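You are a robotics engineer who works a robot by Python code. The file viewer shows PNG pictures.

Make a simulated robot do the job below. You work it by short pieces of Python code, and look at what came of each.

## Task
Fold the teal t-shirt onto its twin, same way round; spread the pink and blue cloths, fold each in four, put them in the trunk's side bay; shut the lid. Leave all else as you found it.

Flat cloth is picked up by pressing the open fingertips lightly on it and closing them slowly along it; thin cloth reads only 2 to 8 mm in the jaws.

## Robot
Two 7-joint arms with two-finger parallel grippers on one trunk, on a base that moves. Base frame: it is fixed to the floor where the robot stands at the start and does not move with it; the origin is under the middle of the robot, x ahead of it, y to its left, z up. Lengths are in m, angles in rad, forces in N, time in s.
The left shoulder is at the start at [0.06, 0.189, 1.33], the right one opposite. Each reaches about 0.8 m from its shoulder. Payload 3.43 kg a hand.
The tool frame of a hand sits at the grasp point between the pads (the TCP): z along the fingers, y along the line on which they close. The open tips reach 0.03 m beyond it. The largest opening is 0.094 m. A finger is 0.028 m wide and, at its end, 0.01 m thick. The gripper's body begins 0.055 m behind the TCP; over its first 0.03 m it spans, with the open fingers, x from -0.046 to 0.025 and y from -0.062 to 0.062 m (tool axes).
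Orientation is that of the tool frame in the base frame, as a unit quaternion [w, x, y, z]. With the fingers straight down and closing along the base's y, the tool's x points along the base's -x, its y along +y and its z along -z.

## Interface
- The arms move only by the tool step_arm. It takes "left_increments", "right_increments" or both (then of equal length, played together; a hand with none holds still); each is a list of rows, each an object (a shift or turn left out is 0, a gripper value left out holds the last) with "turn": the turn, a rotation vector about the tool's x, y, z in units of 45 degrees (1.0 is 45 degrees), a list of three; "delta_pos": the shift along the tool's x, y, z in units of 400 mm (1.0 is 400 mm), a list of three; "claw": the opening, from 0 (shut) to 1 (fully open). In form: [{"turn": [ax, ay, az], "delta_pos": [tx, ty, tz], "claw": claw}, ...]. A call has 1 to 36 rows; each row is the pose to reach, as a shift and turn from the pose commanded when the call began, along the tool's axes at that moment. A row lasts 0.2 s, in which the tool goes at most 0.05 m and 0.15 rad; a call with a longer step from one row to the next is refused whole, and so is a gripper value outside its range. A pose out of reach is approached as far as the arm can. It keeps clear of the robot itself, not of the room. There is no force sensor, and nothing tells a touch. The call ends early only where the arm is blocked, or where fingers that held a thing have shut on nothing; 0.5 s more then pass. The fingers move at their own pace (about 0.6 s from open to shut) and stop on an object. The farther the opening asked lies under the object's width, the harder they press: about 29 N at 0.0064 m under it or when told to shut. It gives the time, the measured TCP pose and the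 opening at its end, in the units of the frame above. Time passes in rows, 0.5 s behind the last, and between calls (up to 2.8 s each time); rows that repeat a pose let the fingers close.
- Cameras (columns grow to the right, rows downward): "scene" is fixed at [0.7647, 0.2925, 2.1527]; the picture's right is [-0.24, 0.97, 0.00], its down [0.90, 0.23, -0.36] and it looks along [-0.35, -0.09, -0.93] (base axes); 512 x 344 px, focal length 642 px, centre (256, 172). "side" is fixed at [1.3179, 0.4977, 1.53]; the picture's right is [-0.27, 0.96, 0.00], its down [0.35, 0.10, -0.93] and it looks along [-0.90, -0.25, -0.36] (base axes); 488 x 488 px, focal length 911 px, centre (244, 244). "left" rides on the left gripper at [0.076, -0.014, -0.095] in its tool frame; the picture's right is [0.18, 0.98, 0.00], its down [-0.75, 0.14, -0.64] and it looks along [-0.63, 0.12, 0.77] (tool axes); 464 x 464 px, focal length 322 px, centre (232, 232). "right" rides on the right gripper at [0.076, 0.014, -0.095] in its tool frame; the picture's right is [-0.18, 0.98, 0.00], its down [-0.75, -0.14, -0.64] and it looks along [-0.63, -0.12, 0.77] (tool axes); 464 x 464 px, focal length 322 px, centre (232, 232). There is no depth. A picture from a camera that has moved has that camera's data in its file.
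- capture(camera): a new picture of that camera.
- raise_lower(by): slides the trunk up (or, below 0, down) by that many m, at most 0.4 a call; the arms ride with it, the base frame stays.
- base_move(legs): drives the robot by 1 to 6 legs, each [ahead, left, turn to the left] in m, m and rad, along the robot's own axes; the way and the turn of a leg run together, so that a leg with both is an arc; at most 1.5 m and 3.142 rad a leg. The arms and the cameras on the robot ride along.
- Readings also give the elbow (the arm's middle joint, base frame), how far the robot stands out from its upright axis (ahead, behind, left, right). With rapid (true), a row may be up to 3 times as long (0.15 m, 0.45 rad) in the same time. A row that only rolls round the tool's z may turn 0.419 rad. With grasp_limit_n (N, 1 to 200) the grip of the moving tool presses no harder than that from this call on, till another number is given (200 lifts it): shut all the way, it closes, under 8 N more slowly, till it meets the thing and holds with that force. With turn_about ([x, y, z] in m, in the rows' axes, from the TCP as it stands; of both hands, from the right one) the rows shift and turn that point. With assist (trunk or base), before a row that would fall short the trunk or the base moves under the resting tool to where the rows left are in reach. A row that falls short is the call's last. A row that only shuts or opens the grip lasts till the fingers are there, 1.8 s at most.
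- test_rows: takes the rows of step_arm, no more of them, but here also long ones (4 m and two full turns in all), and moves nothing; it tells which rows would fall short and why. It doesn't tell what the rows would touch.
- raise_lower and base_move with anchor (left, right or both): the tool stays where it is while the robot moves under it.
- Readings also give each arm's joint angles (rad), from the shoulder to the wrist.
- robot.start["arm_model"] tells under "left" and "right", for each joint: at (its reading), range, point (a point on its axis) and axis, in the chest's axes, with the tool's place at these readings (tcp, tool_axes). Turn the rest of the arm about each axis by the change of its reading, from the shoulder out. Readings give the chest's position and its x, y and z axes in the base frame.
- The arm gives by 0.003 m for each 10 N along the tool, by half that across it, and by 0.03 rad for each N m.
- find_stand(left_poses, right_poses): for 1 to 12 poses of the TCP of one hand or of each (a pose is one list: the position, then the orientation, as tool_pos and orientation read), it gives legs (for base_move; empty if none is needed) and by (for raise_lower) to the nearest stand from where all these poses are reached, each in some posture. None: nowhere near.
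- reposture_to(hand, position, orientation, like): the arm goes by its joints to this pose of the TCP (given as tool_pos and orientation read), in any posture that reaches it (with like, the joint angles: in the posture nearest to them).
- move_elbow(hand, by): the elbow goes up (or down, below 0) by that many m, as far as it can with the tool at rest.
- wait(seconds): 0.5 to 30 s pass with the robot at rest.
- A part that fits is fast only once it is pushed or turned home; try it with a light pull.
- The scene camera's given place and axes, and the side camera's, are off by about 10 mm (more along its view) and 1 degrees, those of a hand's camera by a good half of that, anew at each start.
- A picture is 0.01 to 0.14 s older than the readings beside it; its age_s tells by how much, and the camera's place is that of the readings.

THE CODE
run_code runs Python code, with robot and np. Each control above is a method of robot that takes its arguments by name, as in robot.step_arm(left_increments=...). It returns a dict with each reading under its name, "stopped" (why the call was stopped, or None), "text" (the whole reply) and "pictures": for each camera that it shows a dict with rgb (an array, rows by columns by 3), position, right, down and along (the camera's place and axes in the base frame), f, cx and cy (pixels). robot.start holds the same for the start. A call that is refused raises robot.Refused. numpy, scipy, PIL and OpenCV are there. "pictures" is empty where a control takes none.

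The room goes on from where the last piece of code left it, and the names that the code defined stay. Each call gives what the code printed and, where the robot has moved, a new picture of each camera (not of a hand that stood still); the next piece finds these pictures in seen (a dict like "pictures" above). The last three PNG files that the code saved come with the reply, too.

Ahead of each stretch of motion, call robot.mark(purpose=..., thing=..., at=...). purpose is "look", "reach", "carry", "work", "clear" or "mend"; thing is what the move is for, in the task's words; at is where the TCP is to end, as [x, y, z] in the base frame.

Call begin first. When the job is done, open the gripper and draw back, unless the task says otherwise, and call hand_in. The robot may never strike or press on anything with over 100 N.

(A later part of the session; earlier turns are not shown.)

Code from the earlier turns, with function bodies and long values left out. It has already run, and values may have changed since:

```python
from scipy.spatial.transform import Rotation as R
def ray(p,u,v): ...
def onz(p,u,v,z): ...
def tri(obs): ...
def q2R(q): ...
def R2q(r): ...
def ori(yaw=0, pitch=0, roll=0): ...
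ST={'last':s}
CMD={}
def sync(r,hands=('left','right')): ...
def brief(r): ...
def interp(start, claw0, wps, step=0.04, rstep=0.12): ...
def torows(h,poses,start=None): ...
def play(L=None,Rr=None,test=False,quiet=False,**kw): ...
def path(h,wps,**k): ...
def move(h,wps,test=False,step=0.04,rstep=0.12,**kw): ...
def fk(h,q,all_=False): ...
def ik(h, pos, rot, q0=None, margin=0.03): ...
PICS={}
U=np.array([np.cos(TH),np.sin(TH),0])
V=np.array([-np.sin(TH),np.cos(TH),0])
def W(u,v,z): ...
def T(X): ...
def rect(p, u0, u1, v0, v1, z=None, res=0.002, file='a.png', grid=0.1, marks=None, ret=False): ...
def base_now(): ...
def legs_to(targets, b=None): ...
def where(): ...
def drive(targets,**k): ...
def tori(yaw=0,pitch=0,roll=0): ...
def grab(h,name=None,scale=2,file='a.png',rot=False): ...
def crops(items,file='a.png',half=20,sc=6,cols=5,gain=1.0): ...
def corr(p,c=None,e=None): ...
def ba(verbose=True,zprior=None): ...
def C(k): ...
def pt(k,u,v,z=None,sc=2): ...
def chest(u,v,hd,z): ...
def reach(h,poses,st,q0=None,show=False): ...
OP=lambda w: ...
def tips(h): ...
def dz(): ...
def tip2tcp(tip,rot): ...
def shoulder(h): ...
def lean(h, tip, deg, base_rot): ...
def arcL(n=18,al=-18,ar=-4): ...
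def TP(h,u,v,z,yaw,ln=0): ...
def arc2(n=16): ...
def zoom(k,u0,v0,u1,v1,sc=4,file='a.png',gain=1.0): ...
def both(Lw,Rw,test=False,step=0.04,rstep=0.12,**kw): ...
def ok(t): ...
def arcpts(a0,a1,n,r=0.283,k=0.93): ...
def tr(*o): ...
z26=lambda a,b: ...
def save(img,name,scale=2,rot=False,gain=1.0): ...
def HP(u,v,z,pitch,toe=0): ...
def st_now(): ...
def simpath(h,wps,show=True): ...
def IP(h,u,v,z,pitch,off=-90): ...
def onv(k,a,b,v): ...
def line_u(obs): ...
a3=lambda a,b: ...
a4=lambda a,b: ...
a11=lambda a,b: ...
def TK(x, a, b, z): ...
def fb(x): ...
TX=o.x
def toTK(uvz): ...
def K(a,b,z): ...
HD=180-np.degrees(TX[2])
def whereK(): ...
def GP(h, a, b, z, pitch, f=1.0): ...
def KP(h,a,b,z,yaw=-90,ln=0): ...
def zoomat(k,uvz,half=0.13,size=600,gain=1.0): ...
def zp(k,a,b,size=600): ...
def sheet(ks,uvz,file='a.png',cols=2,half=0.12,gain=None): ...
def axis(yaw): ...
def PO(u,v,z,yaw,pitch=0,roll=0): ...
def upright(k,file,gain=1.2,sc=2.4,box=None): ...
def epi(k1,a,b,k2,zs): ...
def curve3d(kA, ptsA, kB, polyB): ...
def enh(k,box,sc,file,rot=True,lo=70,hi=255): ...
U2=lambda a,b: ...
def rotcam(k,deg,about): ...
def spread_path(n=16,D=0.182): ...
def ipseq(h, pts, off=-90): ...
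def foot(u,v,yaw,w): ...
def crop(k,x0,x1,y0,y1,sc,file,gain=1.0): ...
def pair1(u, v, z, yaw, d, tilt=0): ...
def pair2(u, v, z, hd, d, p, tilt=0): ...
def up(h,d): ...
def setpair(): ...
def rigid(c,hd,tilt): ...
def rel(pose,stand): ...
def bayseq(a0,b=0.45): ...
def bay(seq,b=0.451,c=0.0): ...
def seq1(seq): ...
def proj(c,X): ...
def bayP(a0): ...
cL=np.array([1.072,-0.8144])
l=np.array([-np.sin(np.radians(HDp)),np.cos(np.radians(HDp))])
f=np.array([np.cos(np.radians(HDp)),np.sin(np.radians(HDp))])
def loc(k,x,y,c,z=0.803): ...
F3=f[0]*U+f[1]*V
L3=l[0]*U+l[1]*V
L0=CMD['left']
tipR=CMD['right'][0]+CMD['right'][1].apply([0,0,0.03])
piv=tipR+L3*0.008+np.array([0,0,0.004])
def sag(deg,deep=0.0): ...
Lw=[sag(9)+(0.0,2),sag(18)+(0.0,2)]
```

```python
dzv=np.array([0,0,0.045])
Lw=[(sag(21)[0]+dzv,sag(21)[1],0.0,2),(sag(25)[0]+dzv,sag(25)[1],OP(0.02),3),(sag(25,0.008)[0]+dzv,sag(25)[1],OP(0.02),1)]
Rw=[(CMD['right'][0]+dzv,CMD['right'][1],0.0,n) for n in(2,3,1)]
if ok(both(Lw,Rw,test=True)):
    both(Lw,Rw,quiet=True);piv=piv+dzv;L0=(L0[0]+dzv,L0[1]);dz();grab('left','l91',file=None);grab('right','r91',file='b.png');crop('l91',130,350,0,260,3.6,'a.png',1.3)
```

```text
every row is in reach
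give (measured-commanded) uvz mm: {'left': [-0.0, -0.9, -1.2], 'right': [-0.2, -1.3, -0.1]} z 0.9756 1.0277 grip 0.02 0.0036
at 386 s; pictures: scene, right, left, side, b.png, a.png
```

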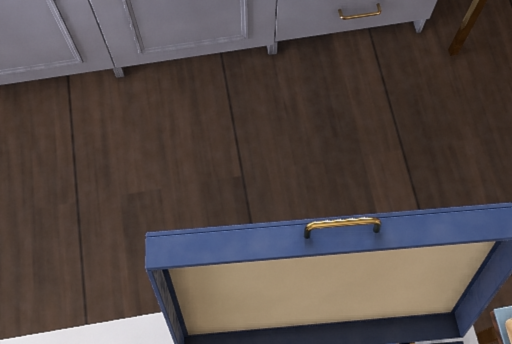

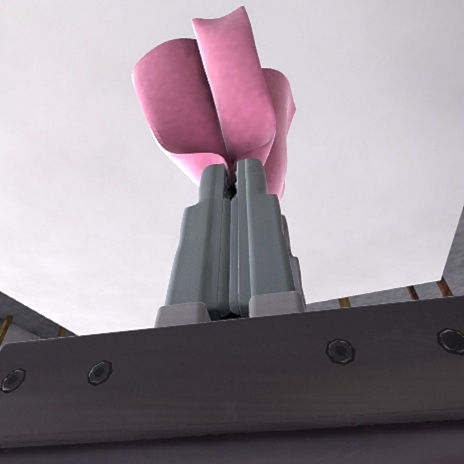

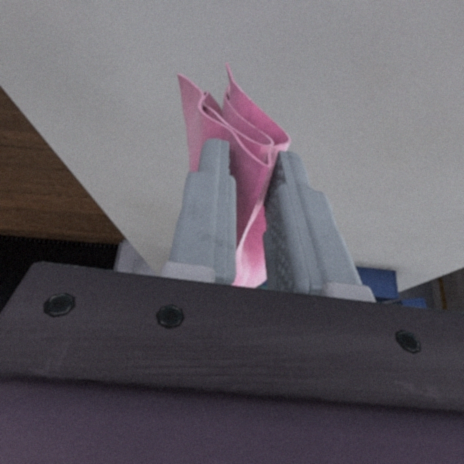

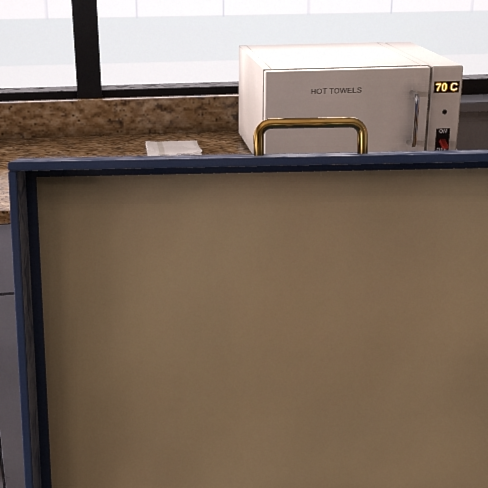

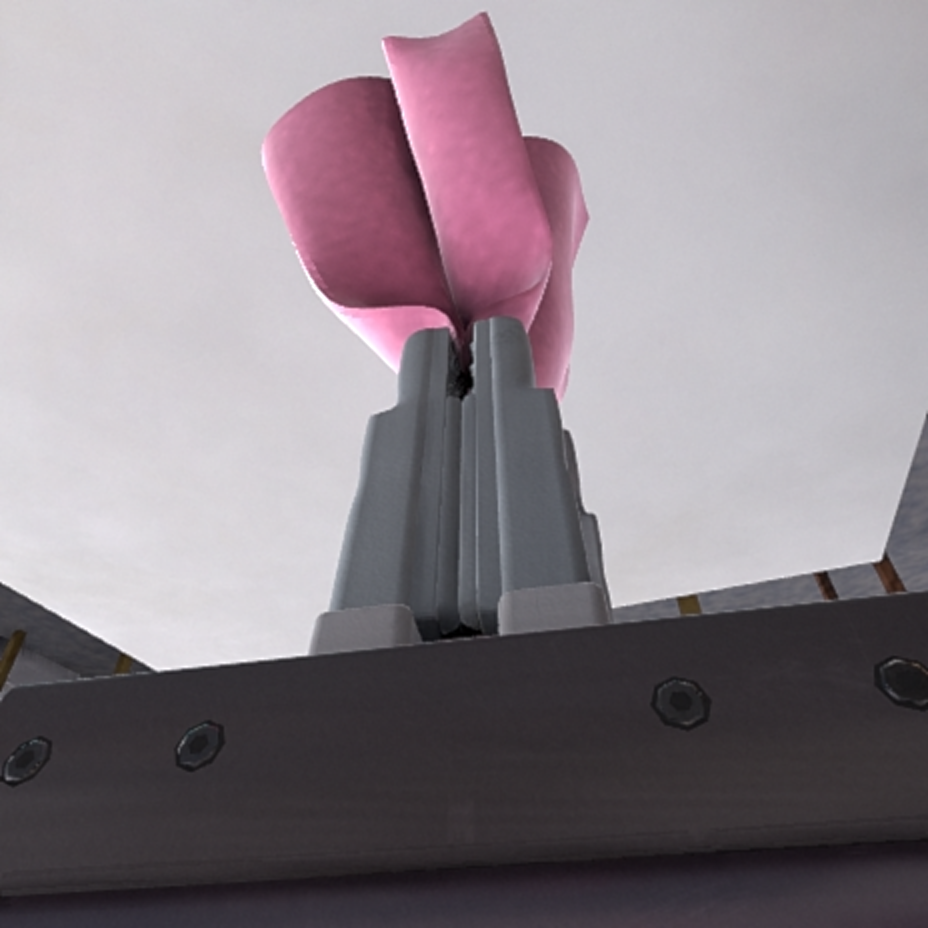

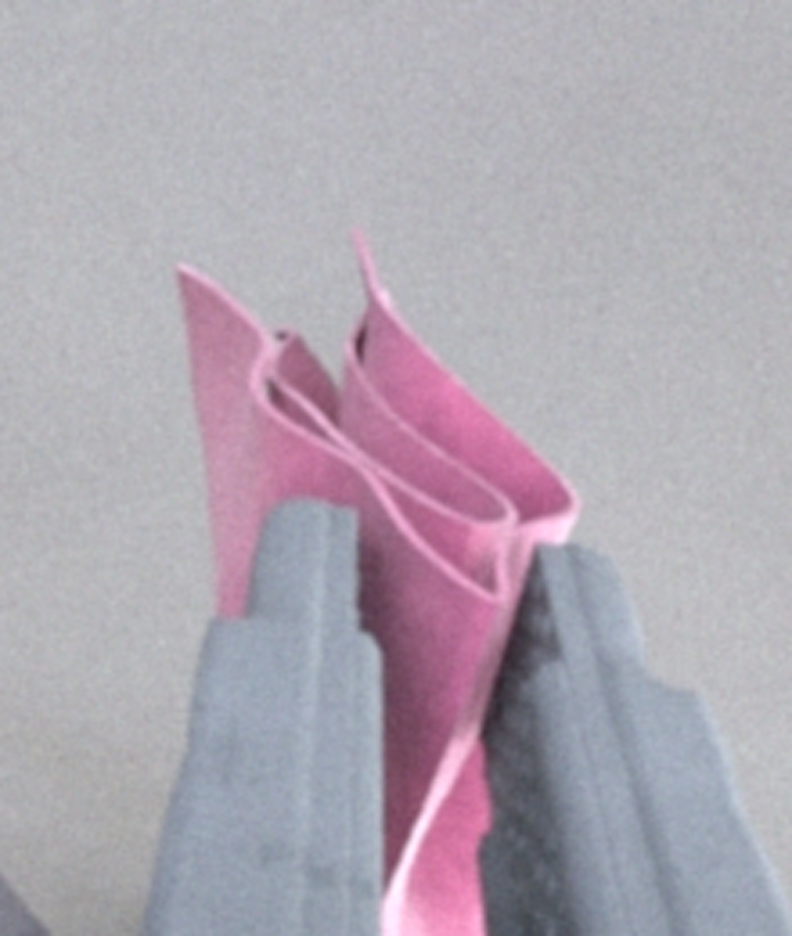

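```python
def sg(deg,deep,fw=0): p,r=sag(deg,deep);return (p+F3*fw+r.apply([-0.004,0,0]),r)
Lw=[sg(25,0.011,0.002)+(OP(0.036),2),sg(25,0.028,0.002)+(OP(0.036),2),sg(25,0.028,0.001)+(0.0,6)]
if ok(move('left',Lw,test=True)):
    move('left',Lw,quiet=True);dz();grab('left','l92',file=None);grab('right','r92',file='b.png');crop('l92',130,350,0,260,3.6,'a.png',1.3)
```

```text
every row is in reach
give (measured-commanded) uvz mm: {'left': [0.3, -0.8, -0.9], 'right': [0.2, -1.5, 0.1]} z 0.9602 1.0279 grip 0.0084 0.0036
at 395 s; pictures: scene, left, side, b.png, a.png
```

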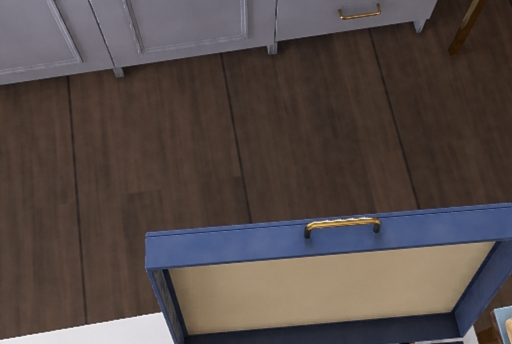

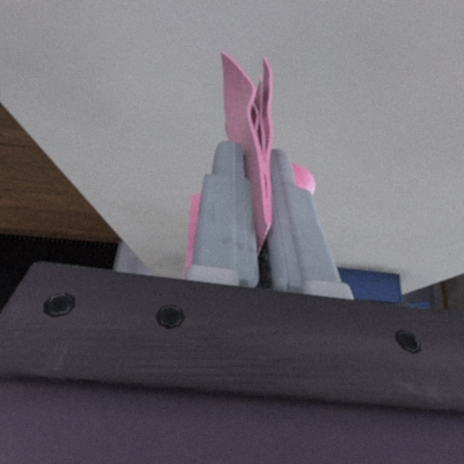

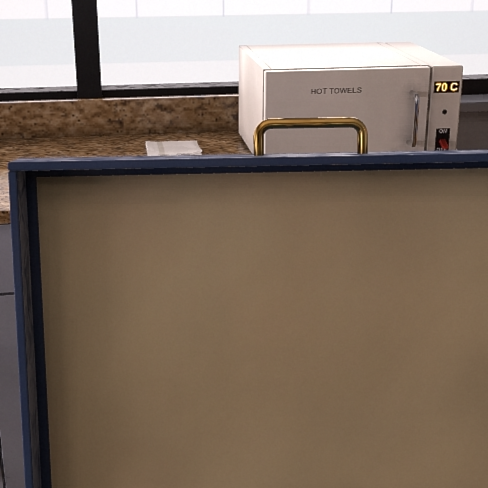

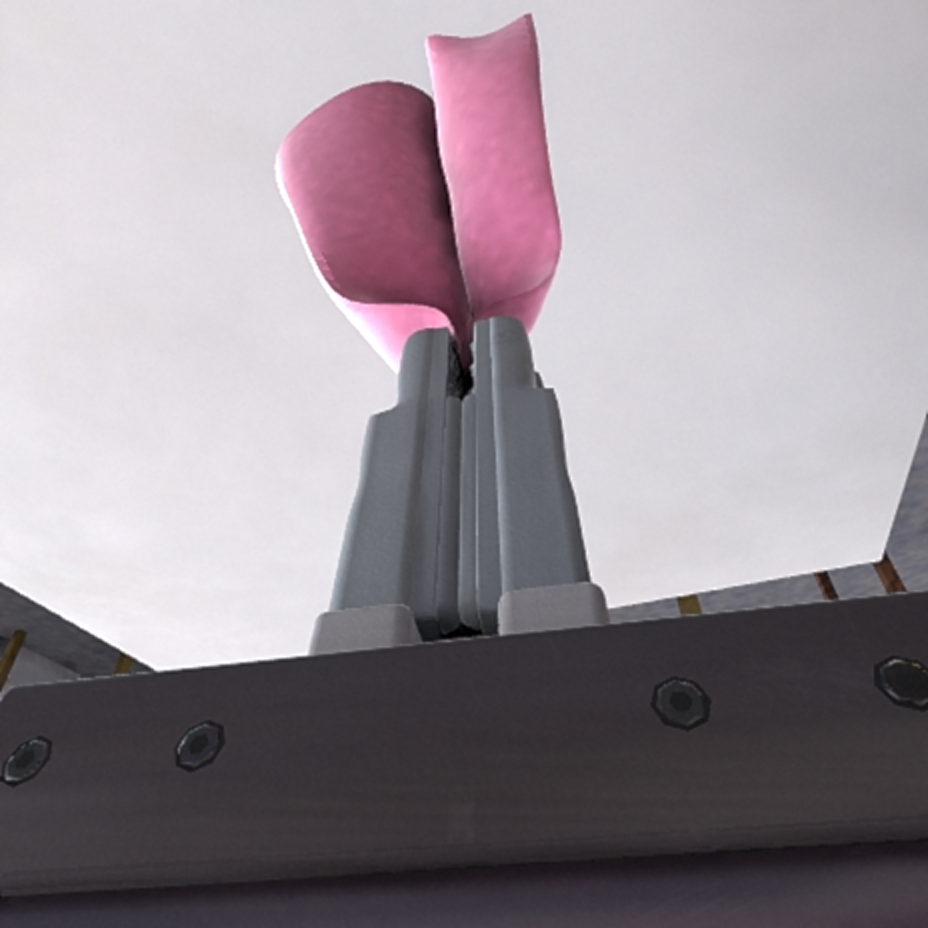

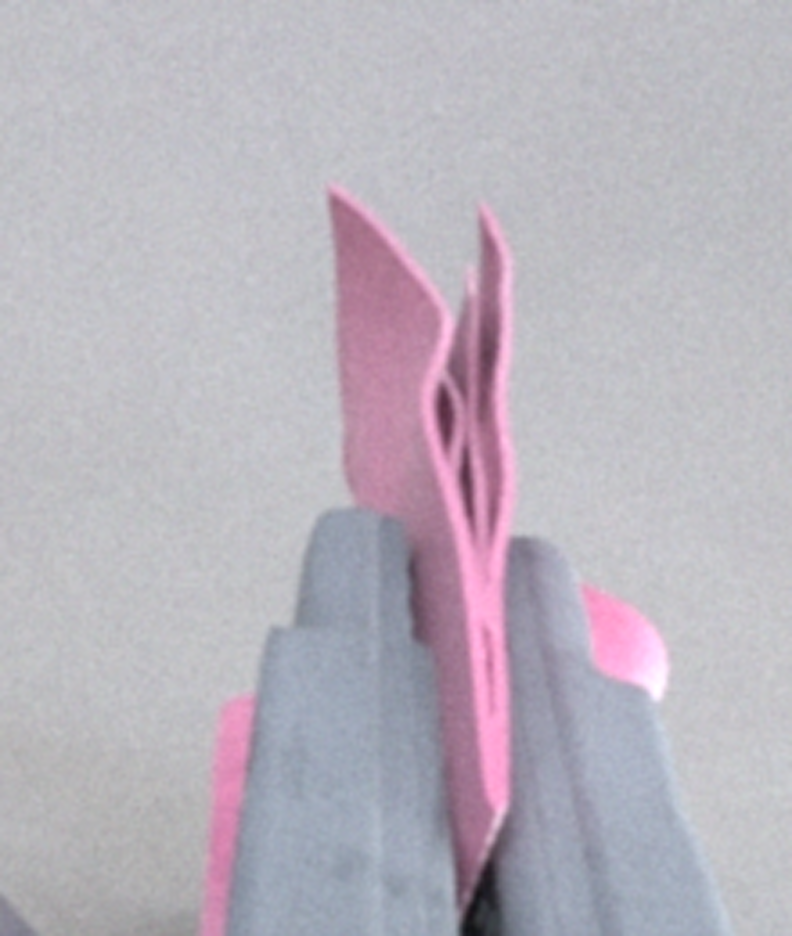

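```python
keep=dict(CMD)
CMD['left']=sg(0,0.028,0.001);setpair();PAIRdeep=ST['pair']
CMD['left']=sg(0,0.002,0.001);tp={h:CMD[h][0]+CMD[h][1].apply([0,0,0.03]) for h in CMD};CMD.update(keep)
hdp=None
stand=(1.62,0.10,HD)
HDB=HD+4   # the grips' line lies about 4 deg off the ridge
def bayP(a0): return [(a0+0.09,0.98,22,2),(a0+0.118,0.935,26,3),(a0+0.112,0.916,26,2),(a0+0.072,0.902,26,4),(a0+0.044,0.877,24,3),(a0+0.022,0.852,22,3)]
P=[[rel(x,stand) for x in rigid(TK(TX,a,0.451,z),HDB,t)] for a,z,t,n in [(0.11,1.05,10,1)]+bayP(0.085)]
both([p[0]+(0.0,) for p in P],[p[1]+(0.0,) for p in P],test=True)
robot.mark(purpose='carry',thing='pink cloth to the side bay',at=[float(x) for x in TK(TX,0.095,0.407,0.85)])
dz2=np.array([0,0,0.02])
Lw=[(sg(12,0.028,0.001)[0]+dz2*0.5,sg(12,0.028,0.001)[1],0.0,2),(sg(0,0.028,0.001)[0]+dz2,sg(0,0.028,0.001)[1],0.0,2),P[0][0]+(0.0,3)]
Rw=[(CMD['right'][0]+dz2*0.5,CMD['right'][1],0.0,2),(CMD['right'][0]+dz2,CMD['right'][1],0.0,2),P[0][1]+(0.0,3)]
if ok(both(Lw,Rw,test=True)):
    both(Lw,Rw,quiet=True);dz();grab('left','l93',file=None);grab('right','r93',file='b.png');crop('l93',130,350,0,260,3.6,'a.png',1.3)
```

```text
pair [ 1.0758 -0.7655  0.9983] hd 174.7
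left hand would fall short: row 10, 11 (row 10: the arm is stretched; short by 0.016 m and 0.017 rad; the last pose is in reach with the trunk moved by -0.1 m; with assist the robot looks for a place from which the rows are in reach)
every row is in reach
give (measured-commanded) uvz mm: {'left': [0.5, -1.2, -0.3], 'right': [0.7, -1.3, -0.1]} z 1.0459 1.079 grip 0.0084 0.0036
at 398 s; pictures: scene, right, left, side, b.png, a.png
```

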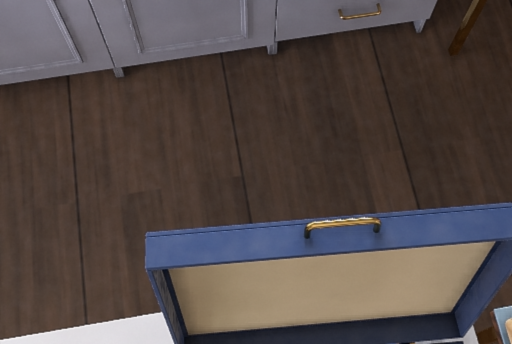

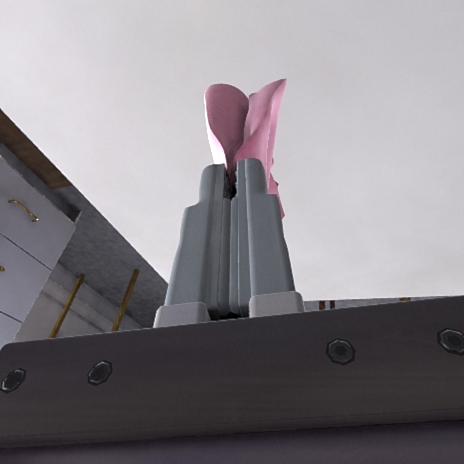

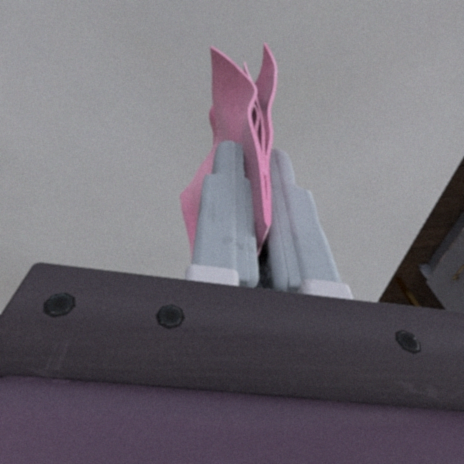

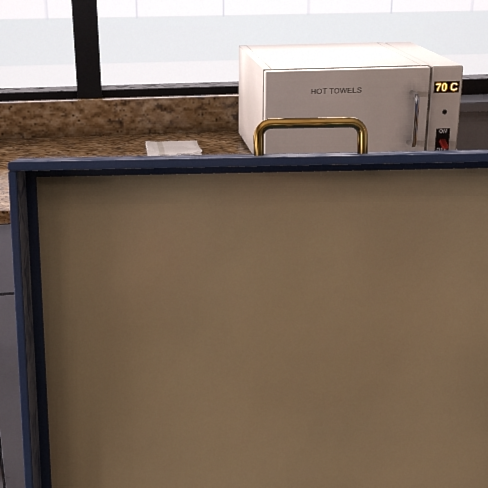

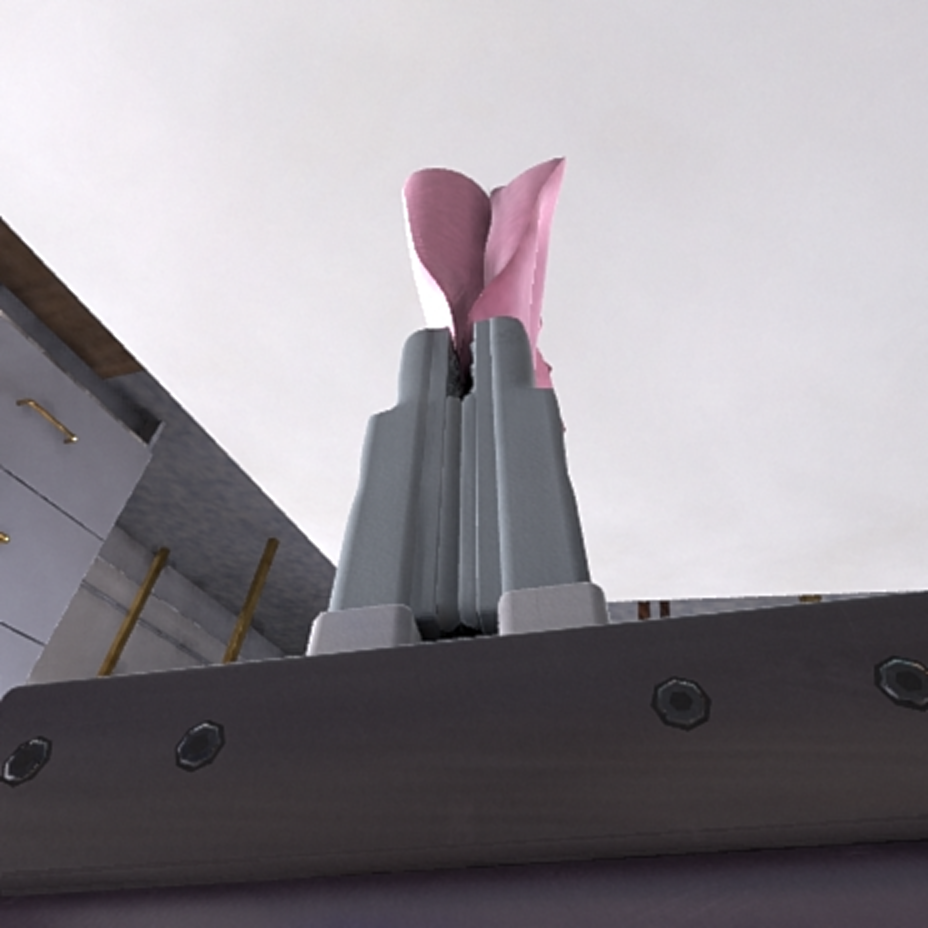

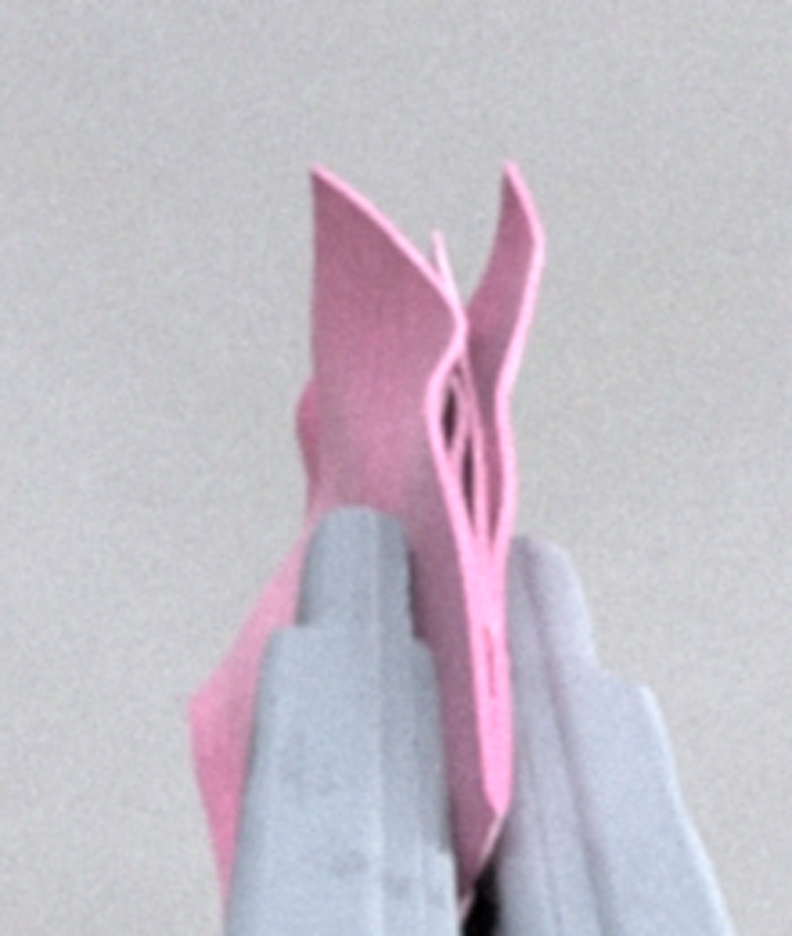

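```python
HDB=HD+2
best=None
for stand in [(1.59,0.11,HD),(1.575,0.10,HD),(1.605,0.12,HD)]:
    P=[[rel(x,stand) for x in rigid(TK(TX,a,0.451,z),HDB,t)] for a,z,t,n in bayP(0.085)+[(0.09,0.83,22,2)]]
    print(stand,end=' ')
    if ok(both([p[0]+(0.0,) for p in P],[p[1]+(0.0,) for p in P],test=True)) and best is None: best=stand
if best:
    drive([best]);whereK();grab('left','l94',file='a.png');grab('right','r94',file='b.png')
```

```text
(1.59, 0.11, np.float64(175.46225334141417)) every row is in reach
(1.575, 0.1, np.float64(175.46225334141417)) every row is in reach
(1.605, 0.12, np.float64(175.46225334141417)) every row is in reach
[[ 0.039 -1.022  0.114]]
None
base u,v,hd [1.596 0.102] -184.9 chest z 1.265
  left uvz [1.0147 0.2146 1.0456] grip 0.0084
  right uvz [1.022  0.3081 1.0788] grip 0.0036
base abh [-0.453  0.343] -0.3
left tip abz [0.14  0.411 1.016] 0.0084
right tip abz [0.14  0.498 1.05 ] 0.0036
at 404 s; pictures: scene, right, left, side, a.png, b.png
```

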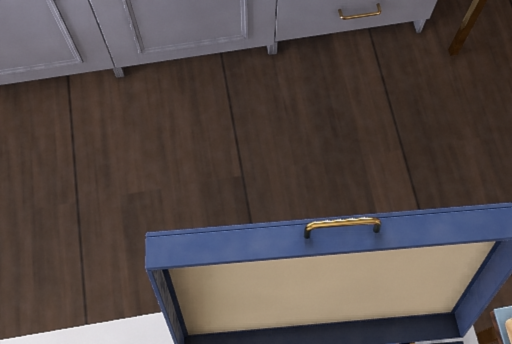

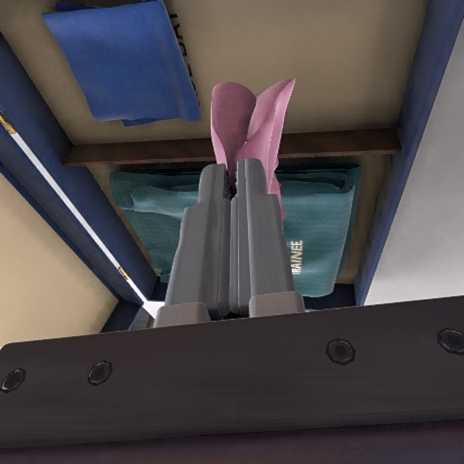

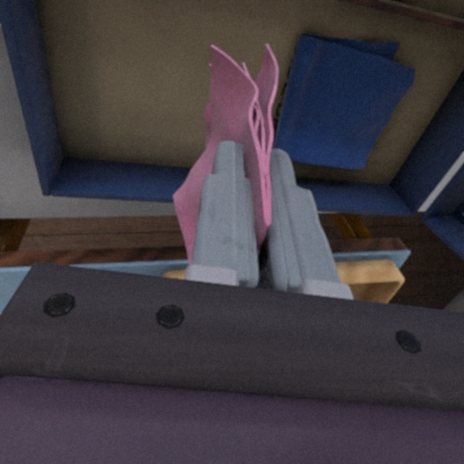

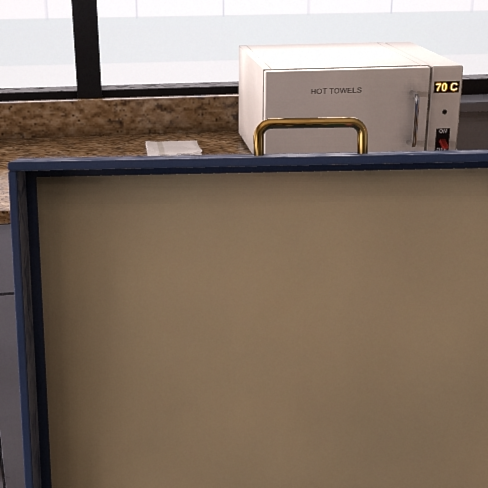

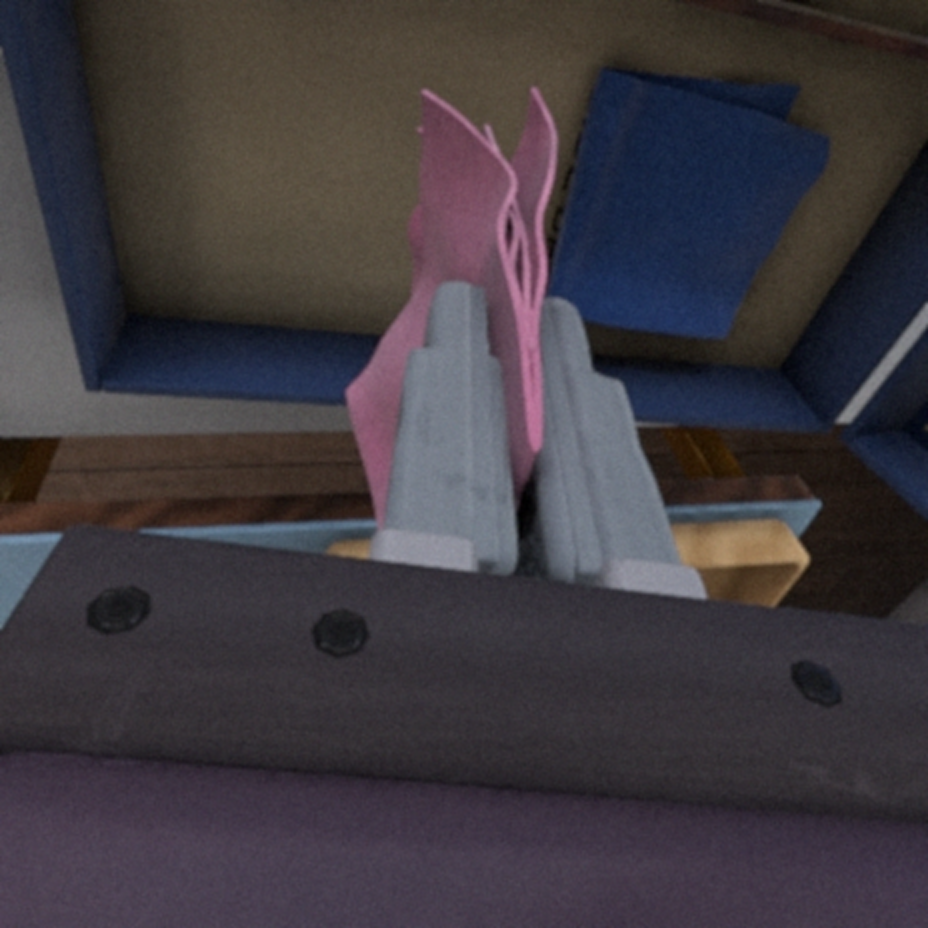

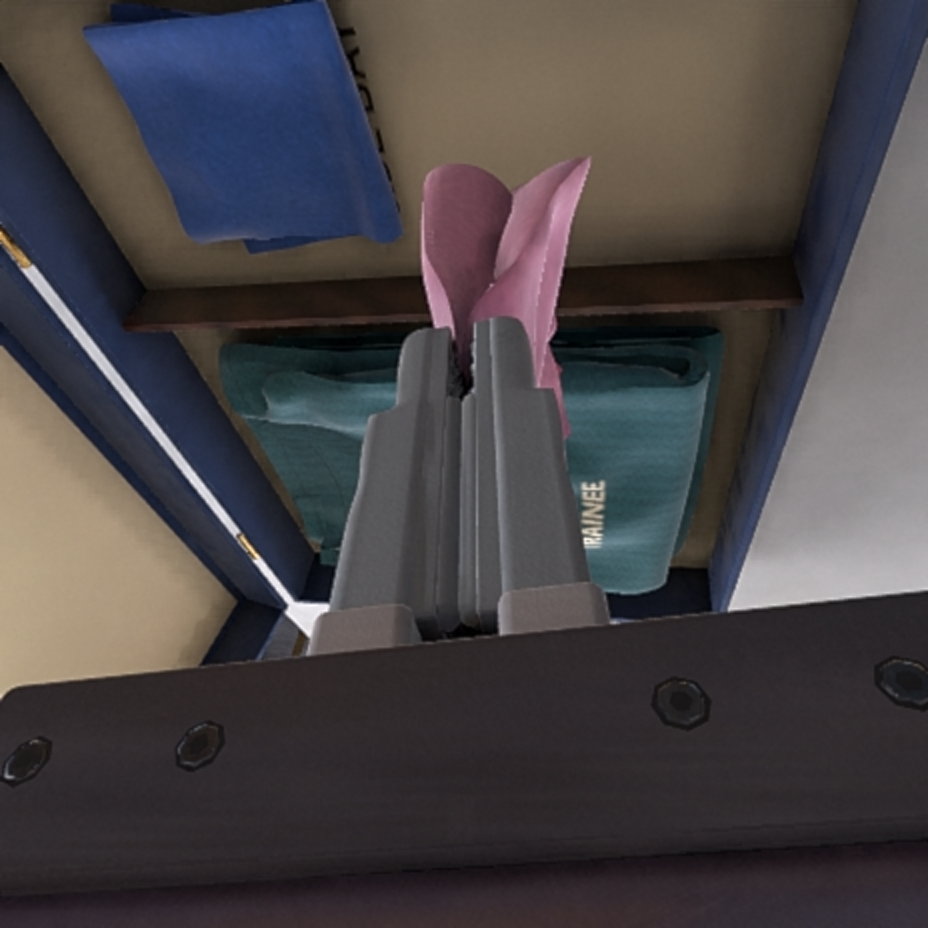

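```python
def bay(seq,b=0.455,c=0.0):
    P=[rigid(TK(TX,a,b,z),HDB,t) for a,z,t,n in seq]
    return [p[0]+(c,s[3]) for p,s in zip(P,seq)],[p[1]+(c,s[3]) for p,s in zip(P,seq)]
seq=[(0.18,0.985,20,2),(0.203,0.938,26,3),(0.19,0.92,26,2),(0.152,0.903,26,4),(0.125,0.878,24,3),(0.105,0.855,22,3)]
Lw,Rw=bay(seq)
if ok(both(Lw,Rw,test=True)):
    both(Lw[:4],Rw[:4]);whereK();grab('left','l95',file=None);grab('right','r95',file='b.png');save(PICS['l95']['rgb'],'a.png',gain=1.4)
```

```text
every row is in reach
t 407.7 stopped None base [1.415, 0.7445, -2.806] chest z 1.265
  left [0.8231, 0.603, 0.8994] [0.173, 0.79, -0.57, -0.144] grip 0.0084 q [-0.489, 1.223, 0.559, 0.576, -0.466, 0.398, -0.7] cmd [0.8223 0.6048 0.8995]
  right [0.8021, 0.6973, 0.9296] [-0.051, 0.544, 0.803, -0.236] grip 0.0036 q [0.014, 0.768, 1.018, 0.733, 0.871, 0.264, -2.435] cmd [0.8017 0.6976 0.9295]
base abh [-0.453  0.343] -0.3
left tip abz [0.165 0.409 0.872] 0.0084
right tip abz [0.153 0.498 0.903] 0.0036
at 408 s; pictures: scene, right, left, side, b.png, a.png
```

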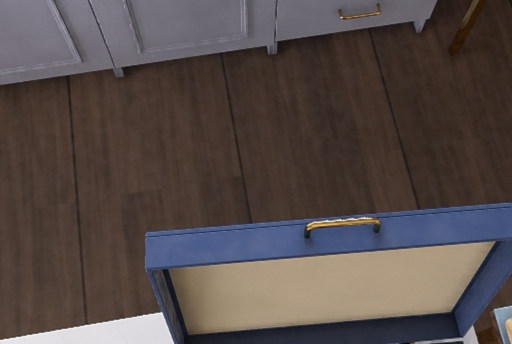

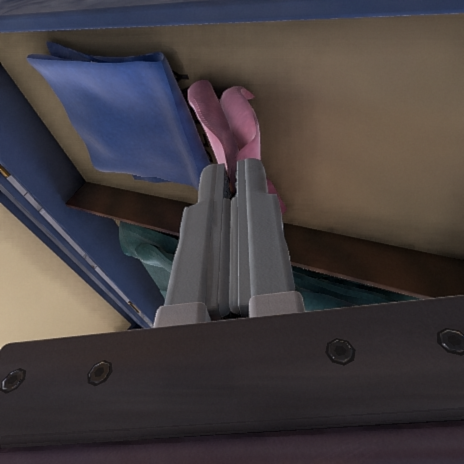

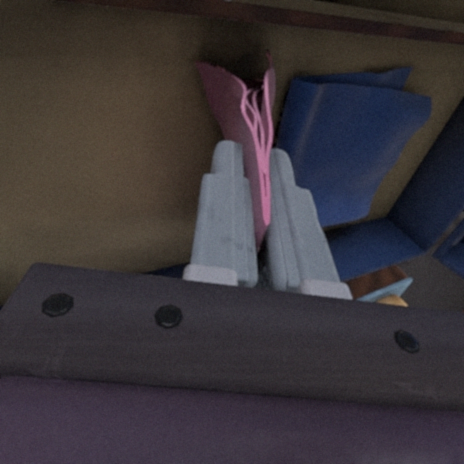

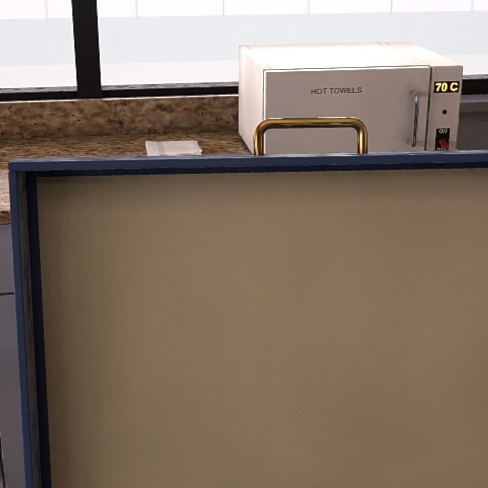

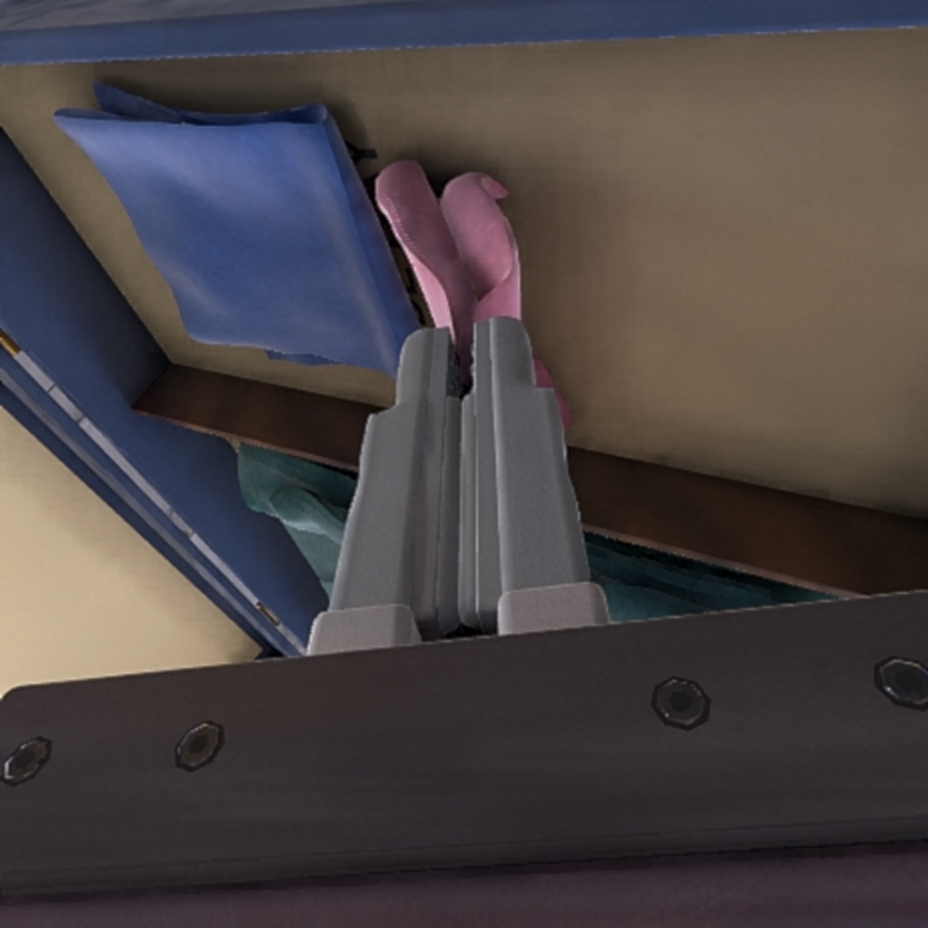

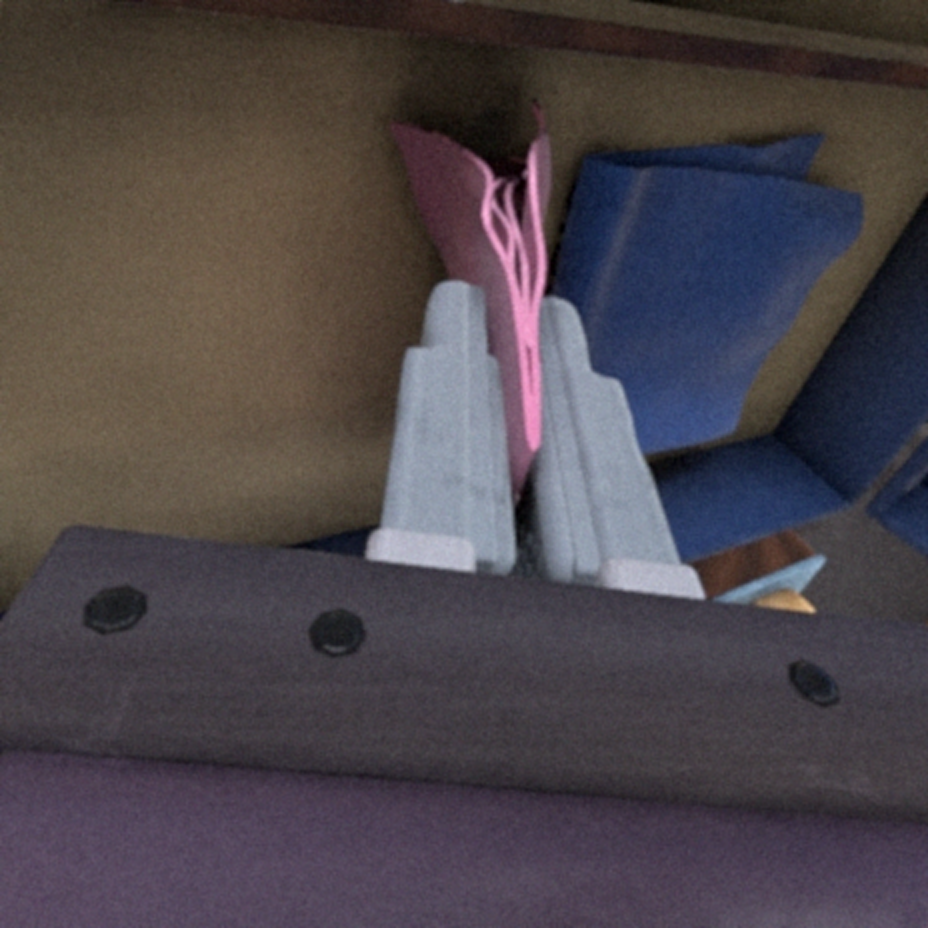

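```python
acc=np.mean([robot.capture(camera='left')['pictures']['left']['rgb'].astype(np.float32) for i in range(6)],0)
PICS['l95']['rgb']=acc.astype(np.uint8);crop('l95',170,310,20,170,6,'a.png',2.2);crop('r95',170,310,60,230,5,'b.png',1.3)
for z in(0.804,0.815): print(z,toTK(pt('l95',197,62,z,1)),toTK(pt('l95',268,50,z,1)),toTK(pt('r95',254,98,z,1)),toTK(pt('r95',236,87,z,1)),toTK(pt('r95',200,81,z,1)))
X,e=tr(('l95',197,62),('r95',285,209));print(toTK(X),e)
```

```text
0.804 [0.164 0.384 0.804] [0.205 0.376 0.804] [0.187 0.483 0.804] [0.198 0.49  0.804] [0.226 0.494 0.804]
0.815 [0.16  0.381 0.815] [0.199 0.373 0.815] [0.181 0.489 0.815] [0.193 0.497 0.815] [0.218 0.5   0.815]
[0.165 0.382 0.81 ] [0.0034 0.0034]
at 408 s; pictures: a.png, b.png
```

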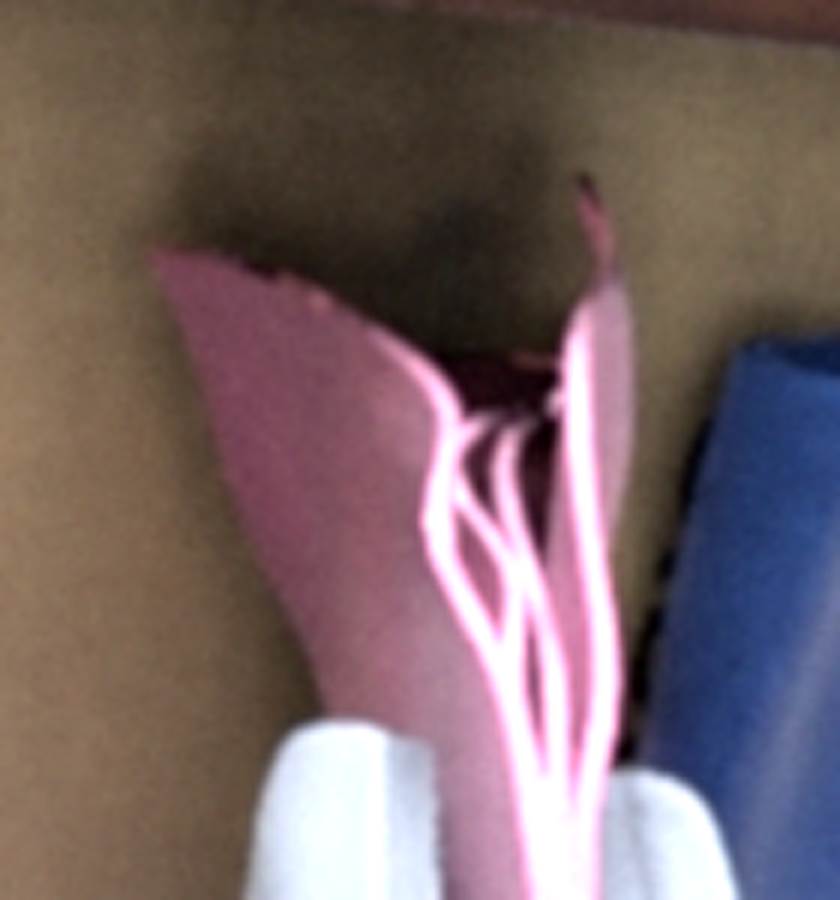

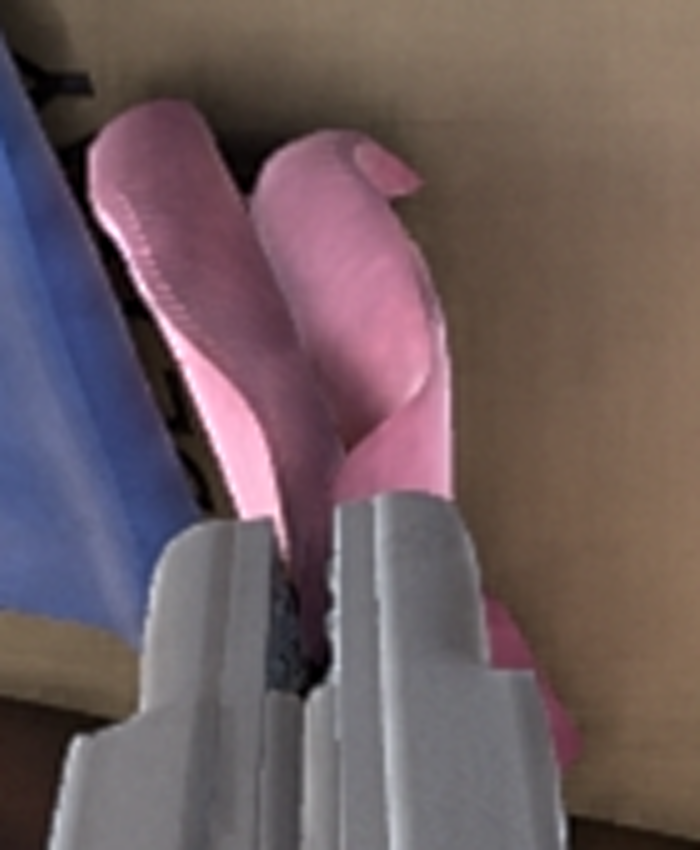

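```python
seq=[(0.122,0.893,25,3),(0.10,0.874,23,3),(0.083,0.855,20,3)]
Lw,Rw=bay(seq)
if ok(both(Lw,Rw,test=True)):
    both(Lw[:1],Rw[:1],quiet=True);whereK();grab('left','l96',file=None);grab('right','r96',file=None);crop('l96',170,350,20,200,5,'a.png',2.0);crop('r96',130,310,50,230,5,'b.png',1.3)
```

```text
every row is in reach
base abh [-0.453  0.343] -0.3
left tip abz [0.135 0.409 0.863] 0.0084
right tip abz [0.123 0.498 0.893] 0.0036
at 409 s; pictures: scene, right, left, side, a.png, b.png
```

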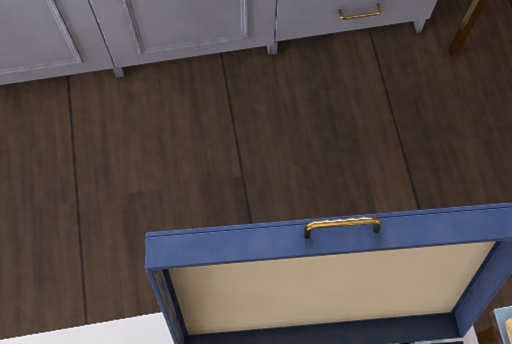

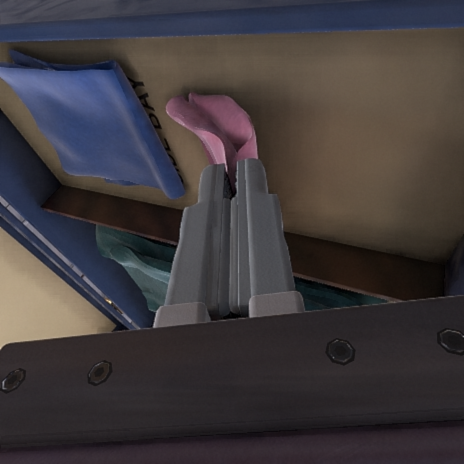

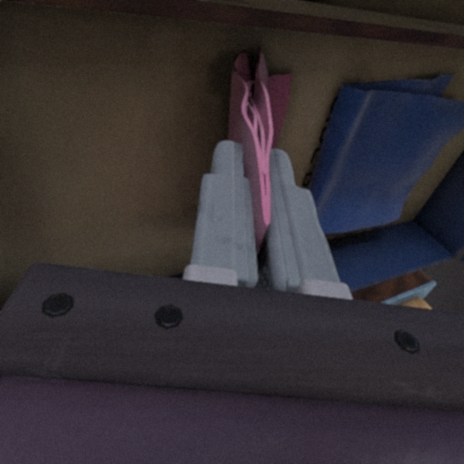

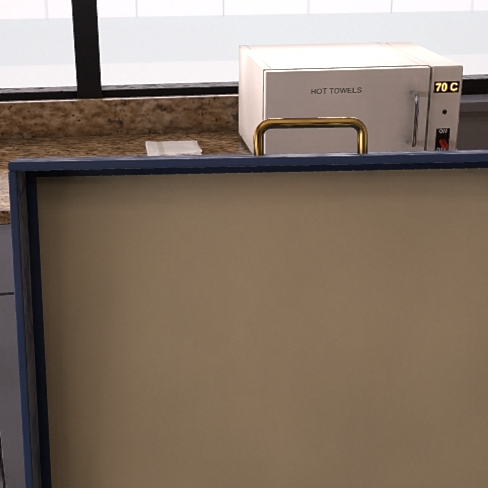

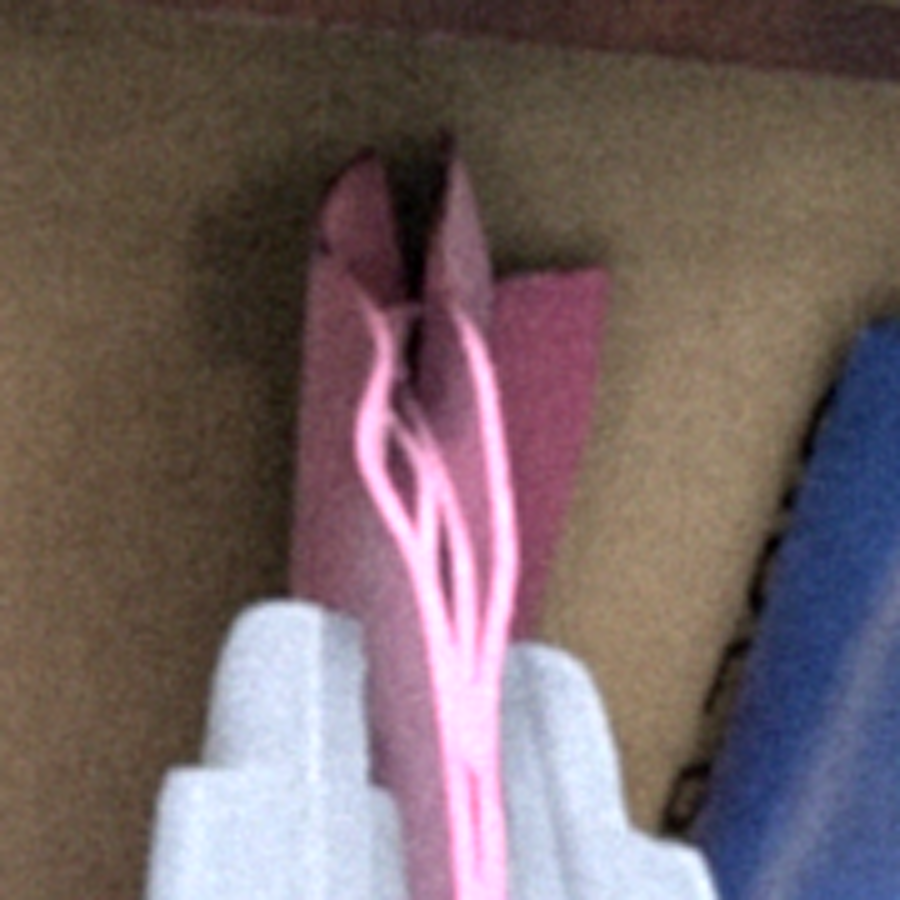

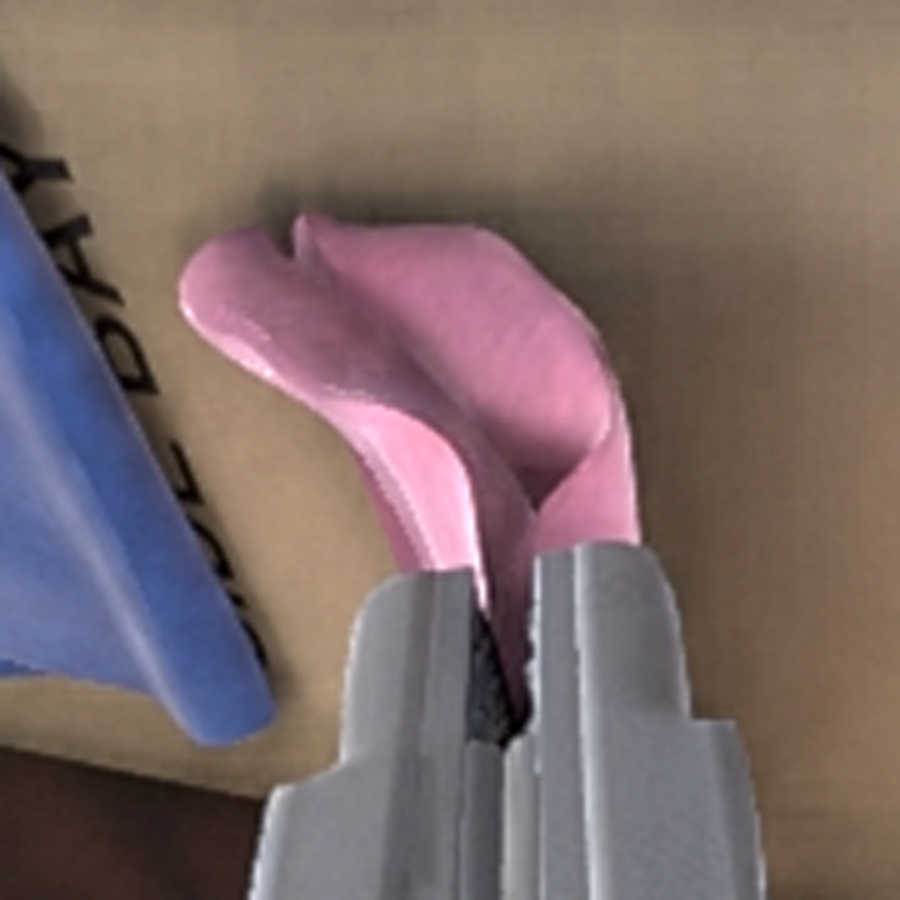

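```python
both(Lw[1:],Rw[1:],quiet=True);dz();whereK();grab('left','l97',file=None);grab('right','r97',file='b.png');save(PICS['l97']['rgb'],'a.png',gain=1.8)
```

```text
give (measured-commanded) uvz mm: {'left': [0.2, -0.9, -0.2], 'right': [0.1, -0.4, 0.6]} z 0.8512 0.8833 grip 0.0084 0.0036
base abh [-0.453  0.343] -0.3
left tip abz [0.093 0.41  0.823] 0.0084
right tip abz [0.084 0.498 0.856] 0.0036
at 410 s; pictures: scene, right, left, side, b.png, a.png
```

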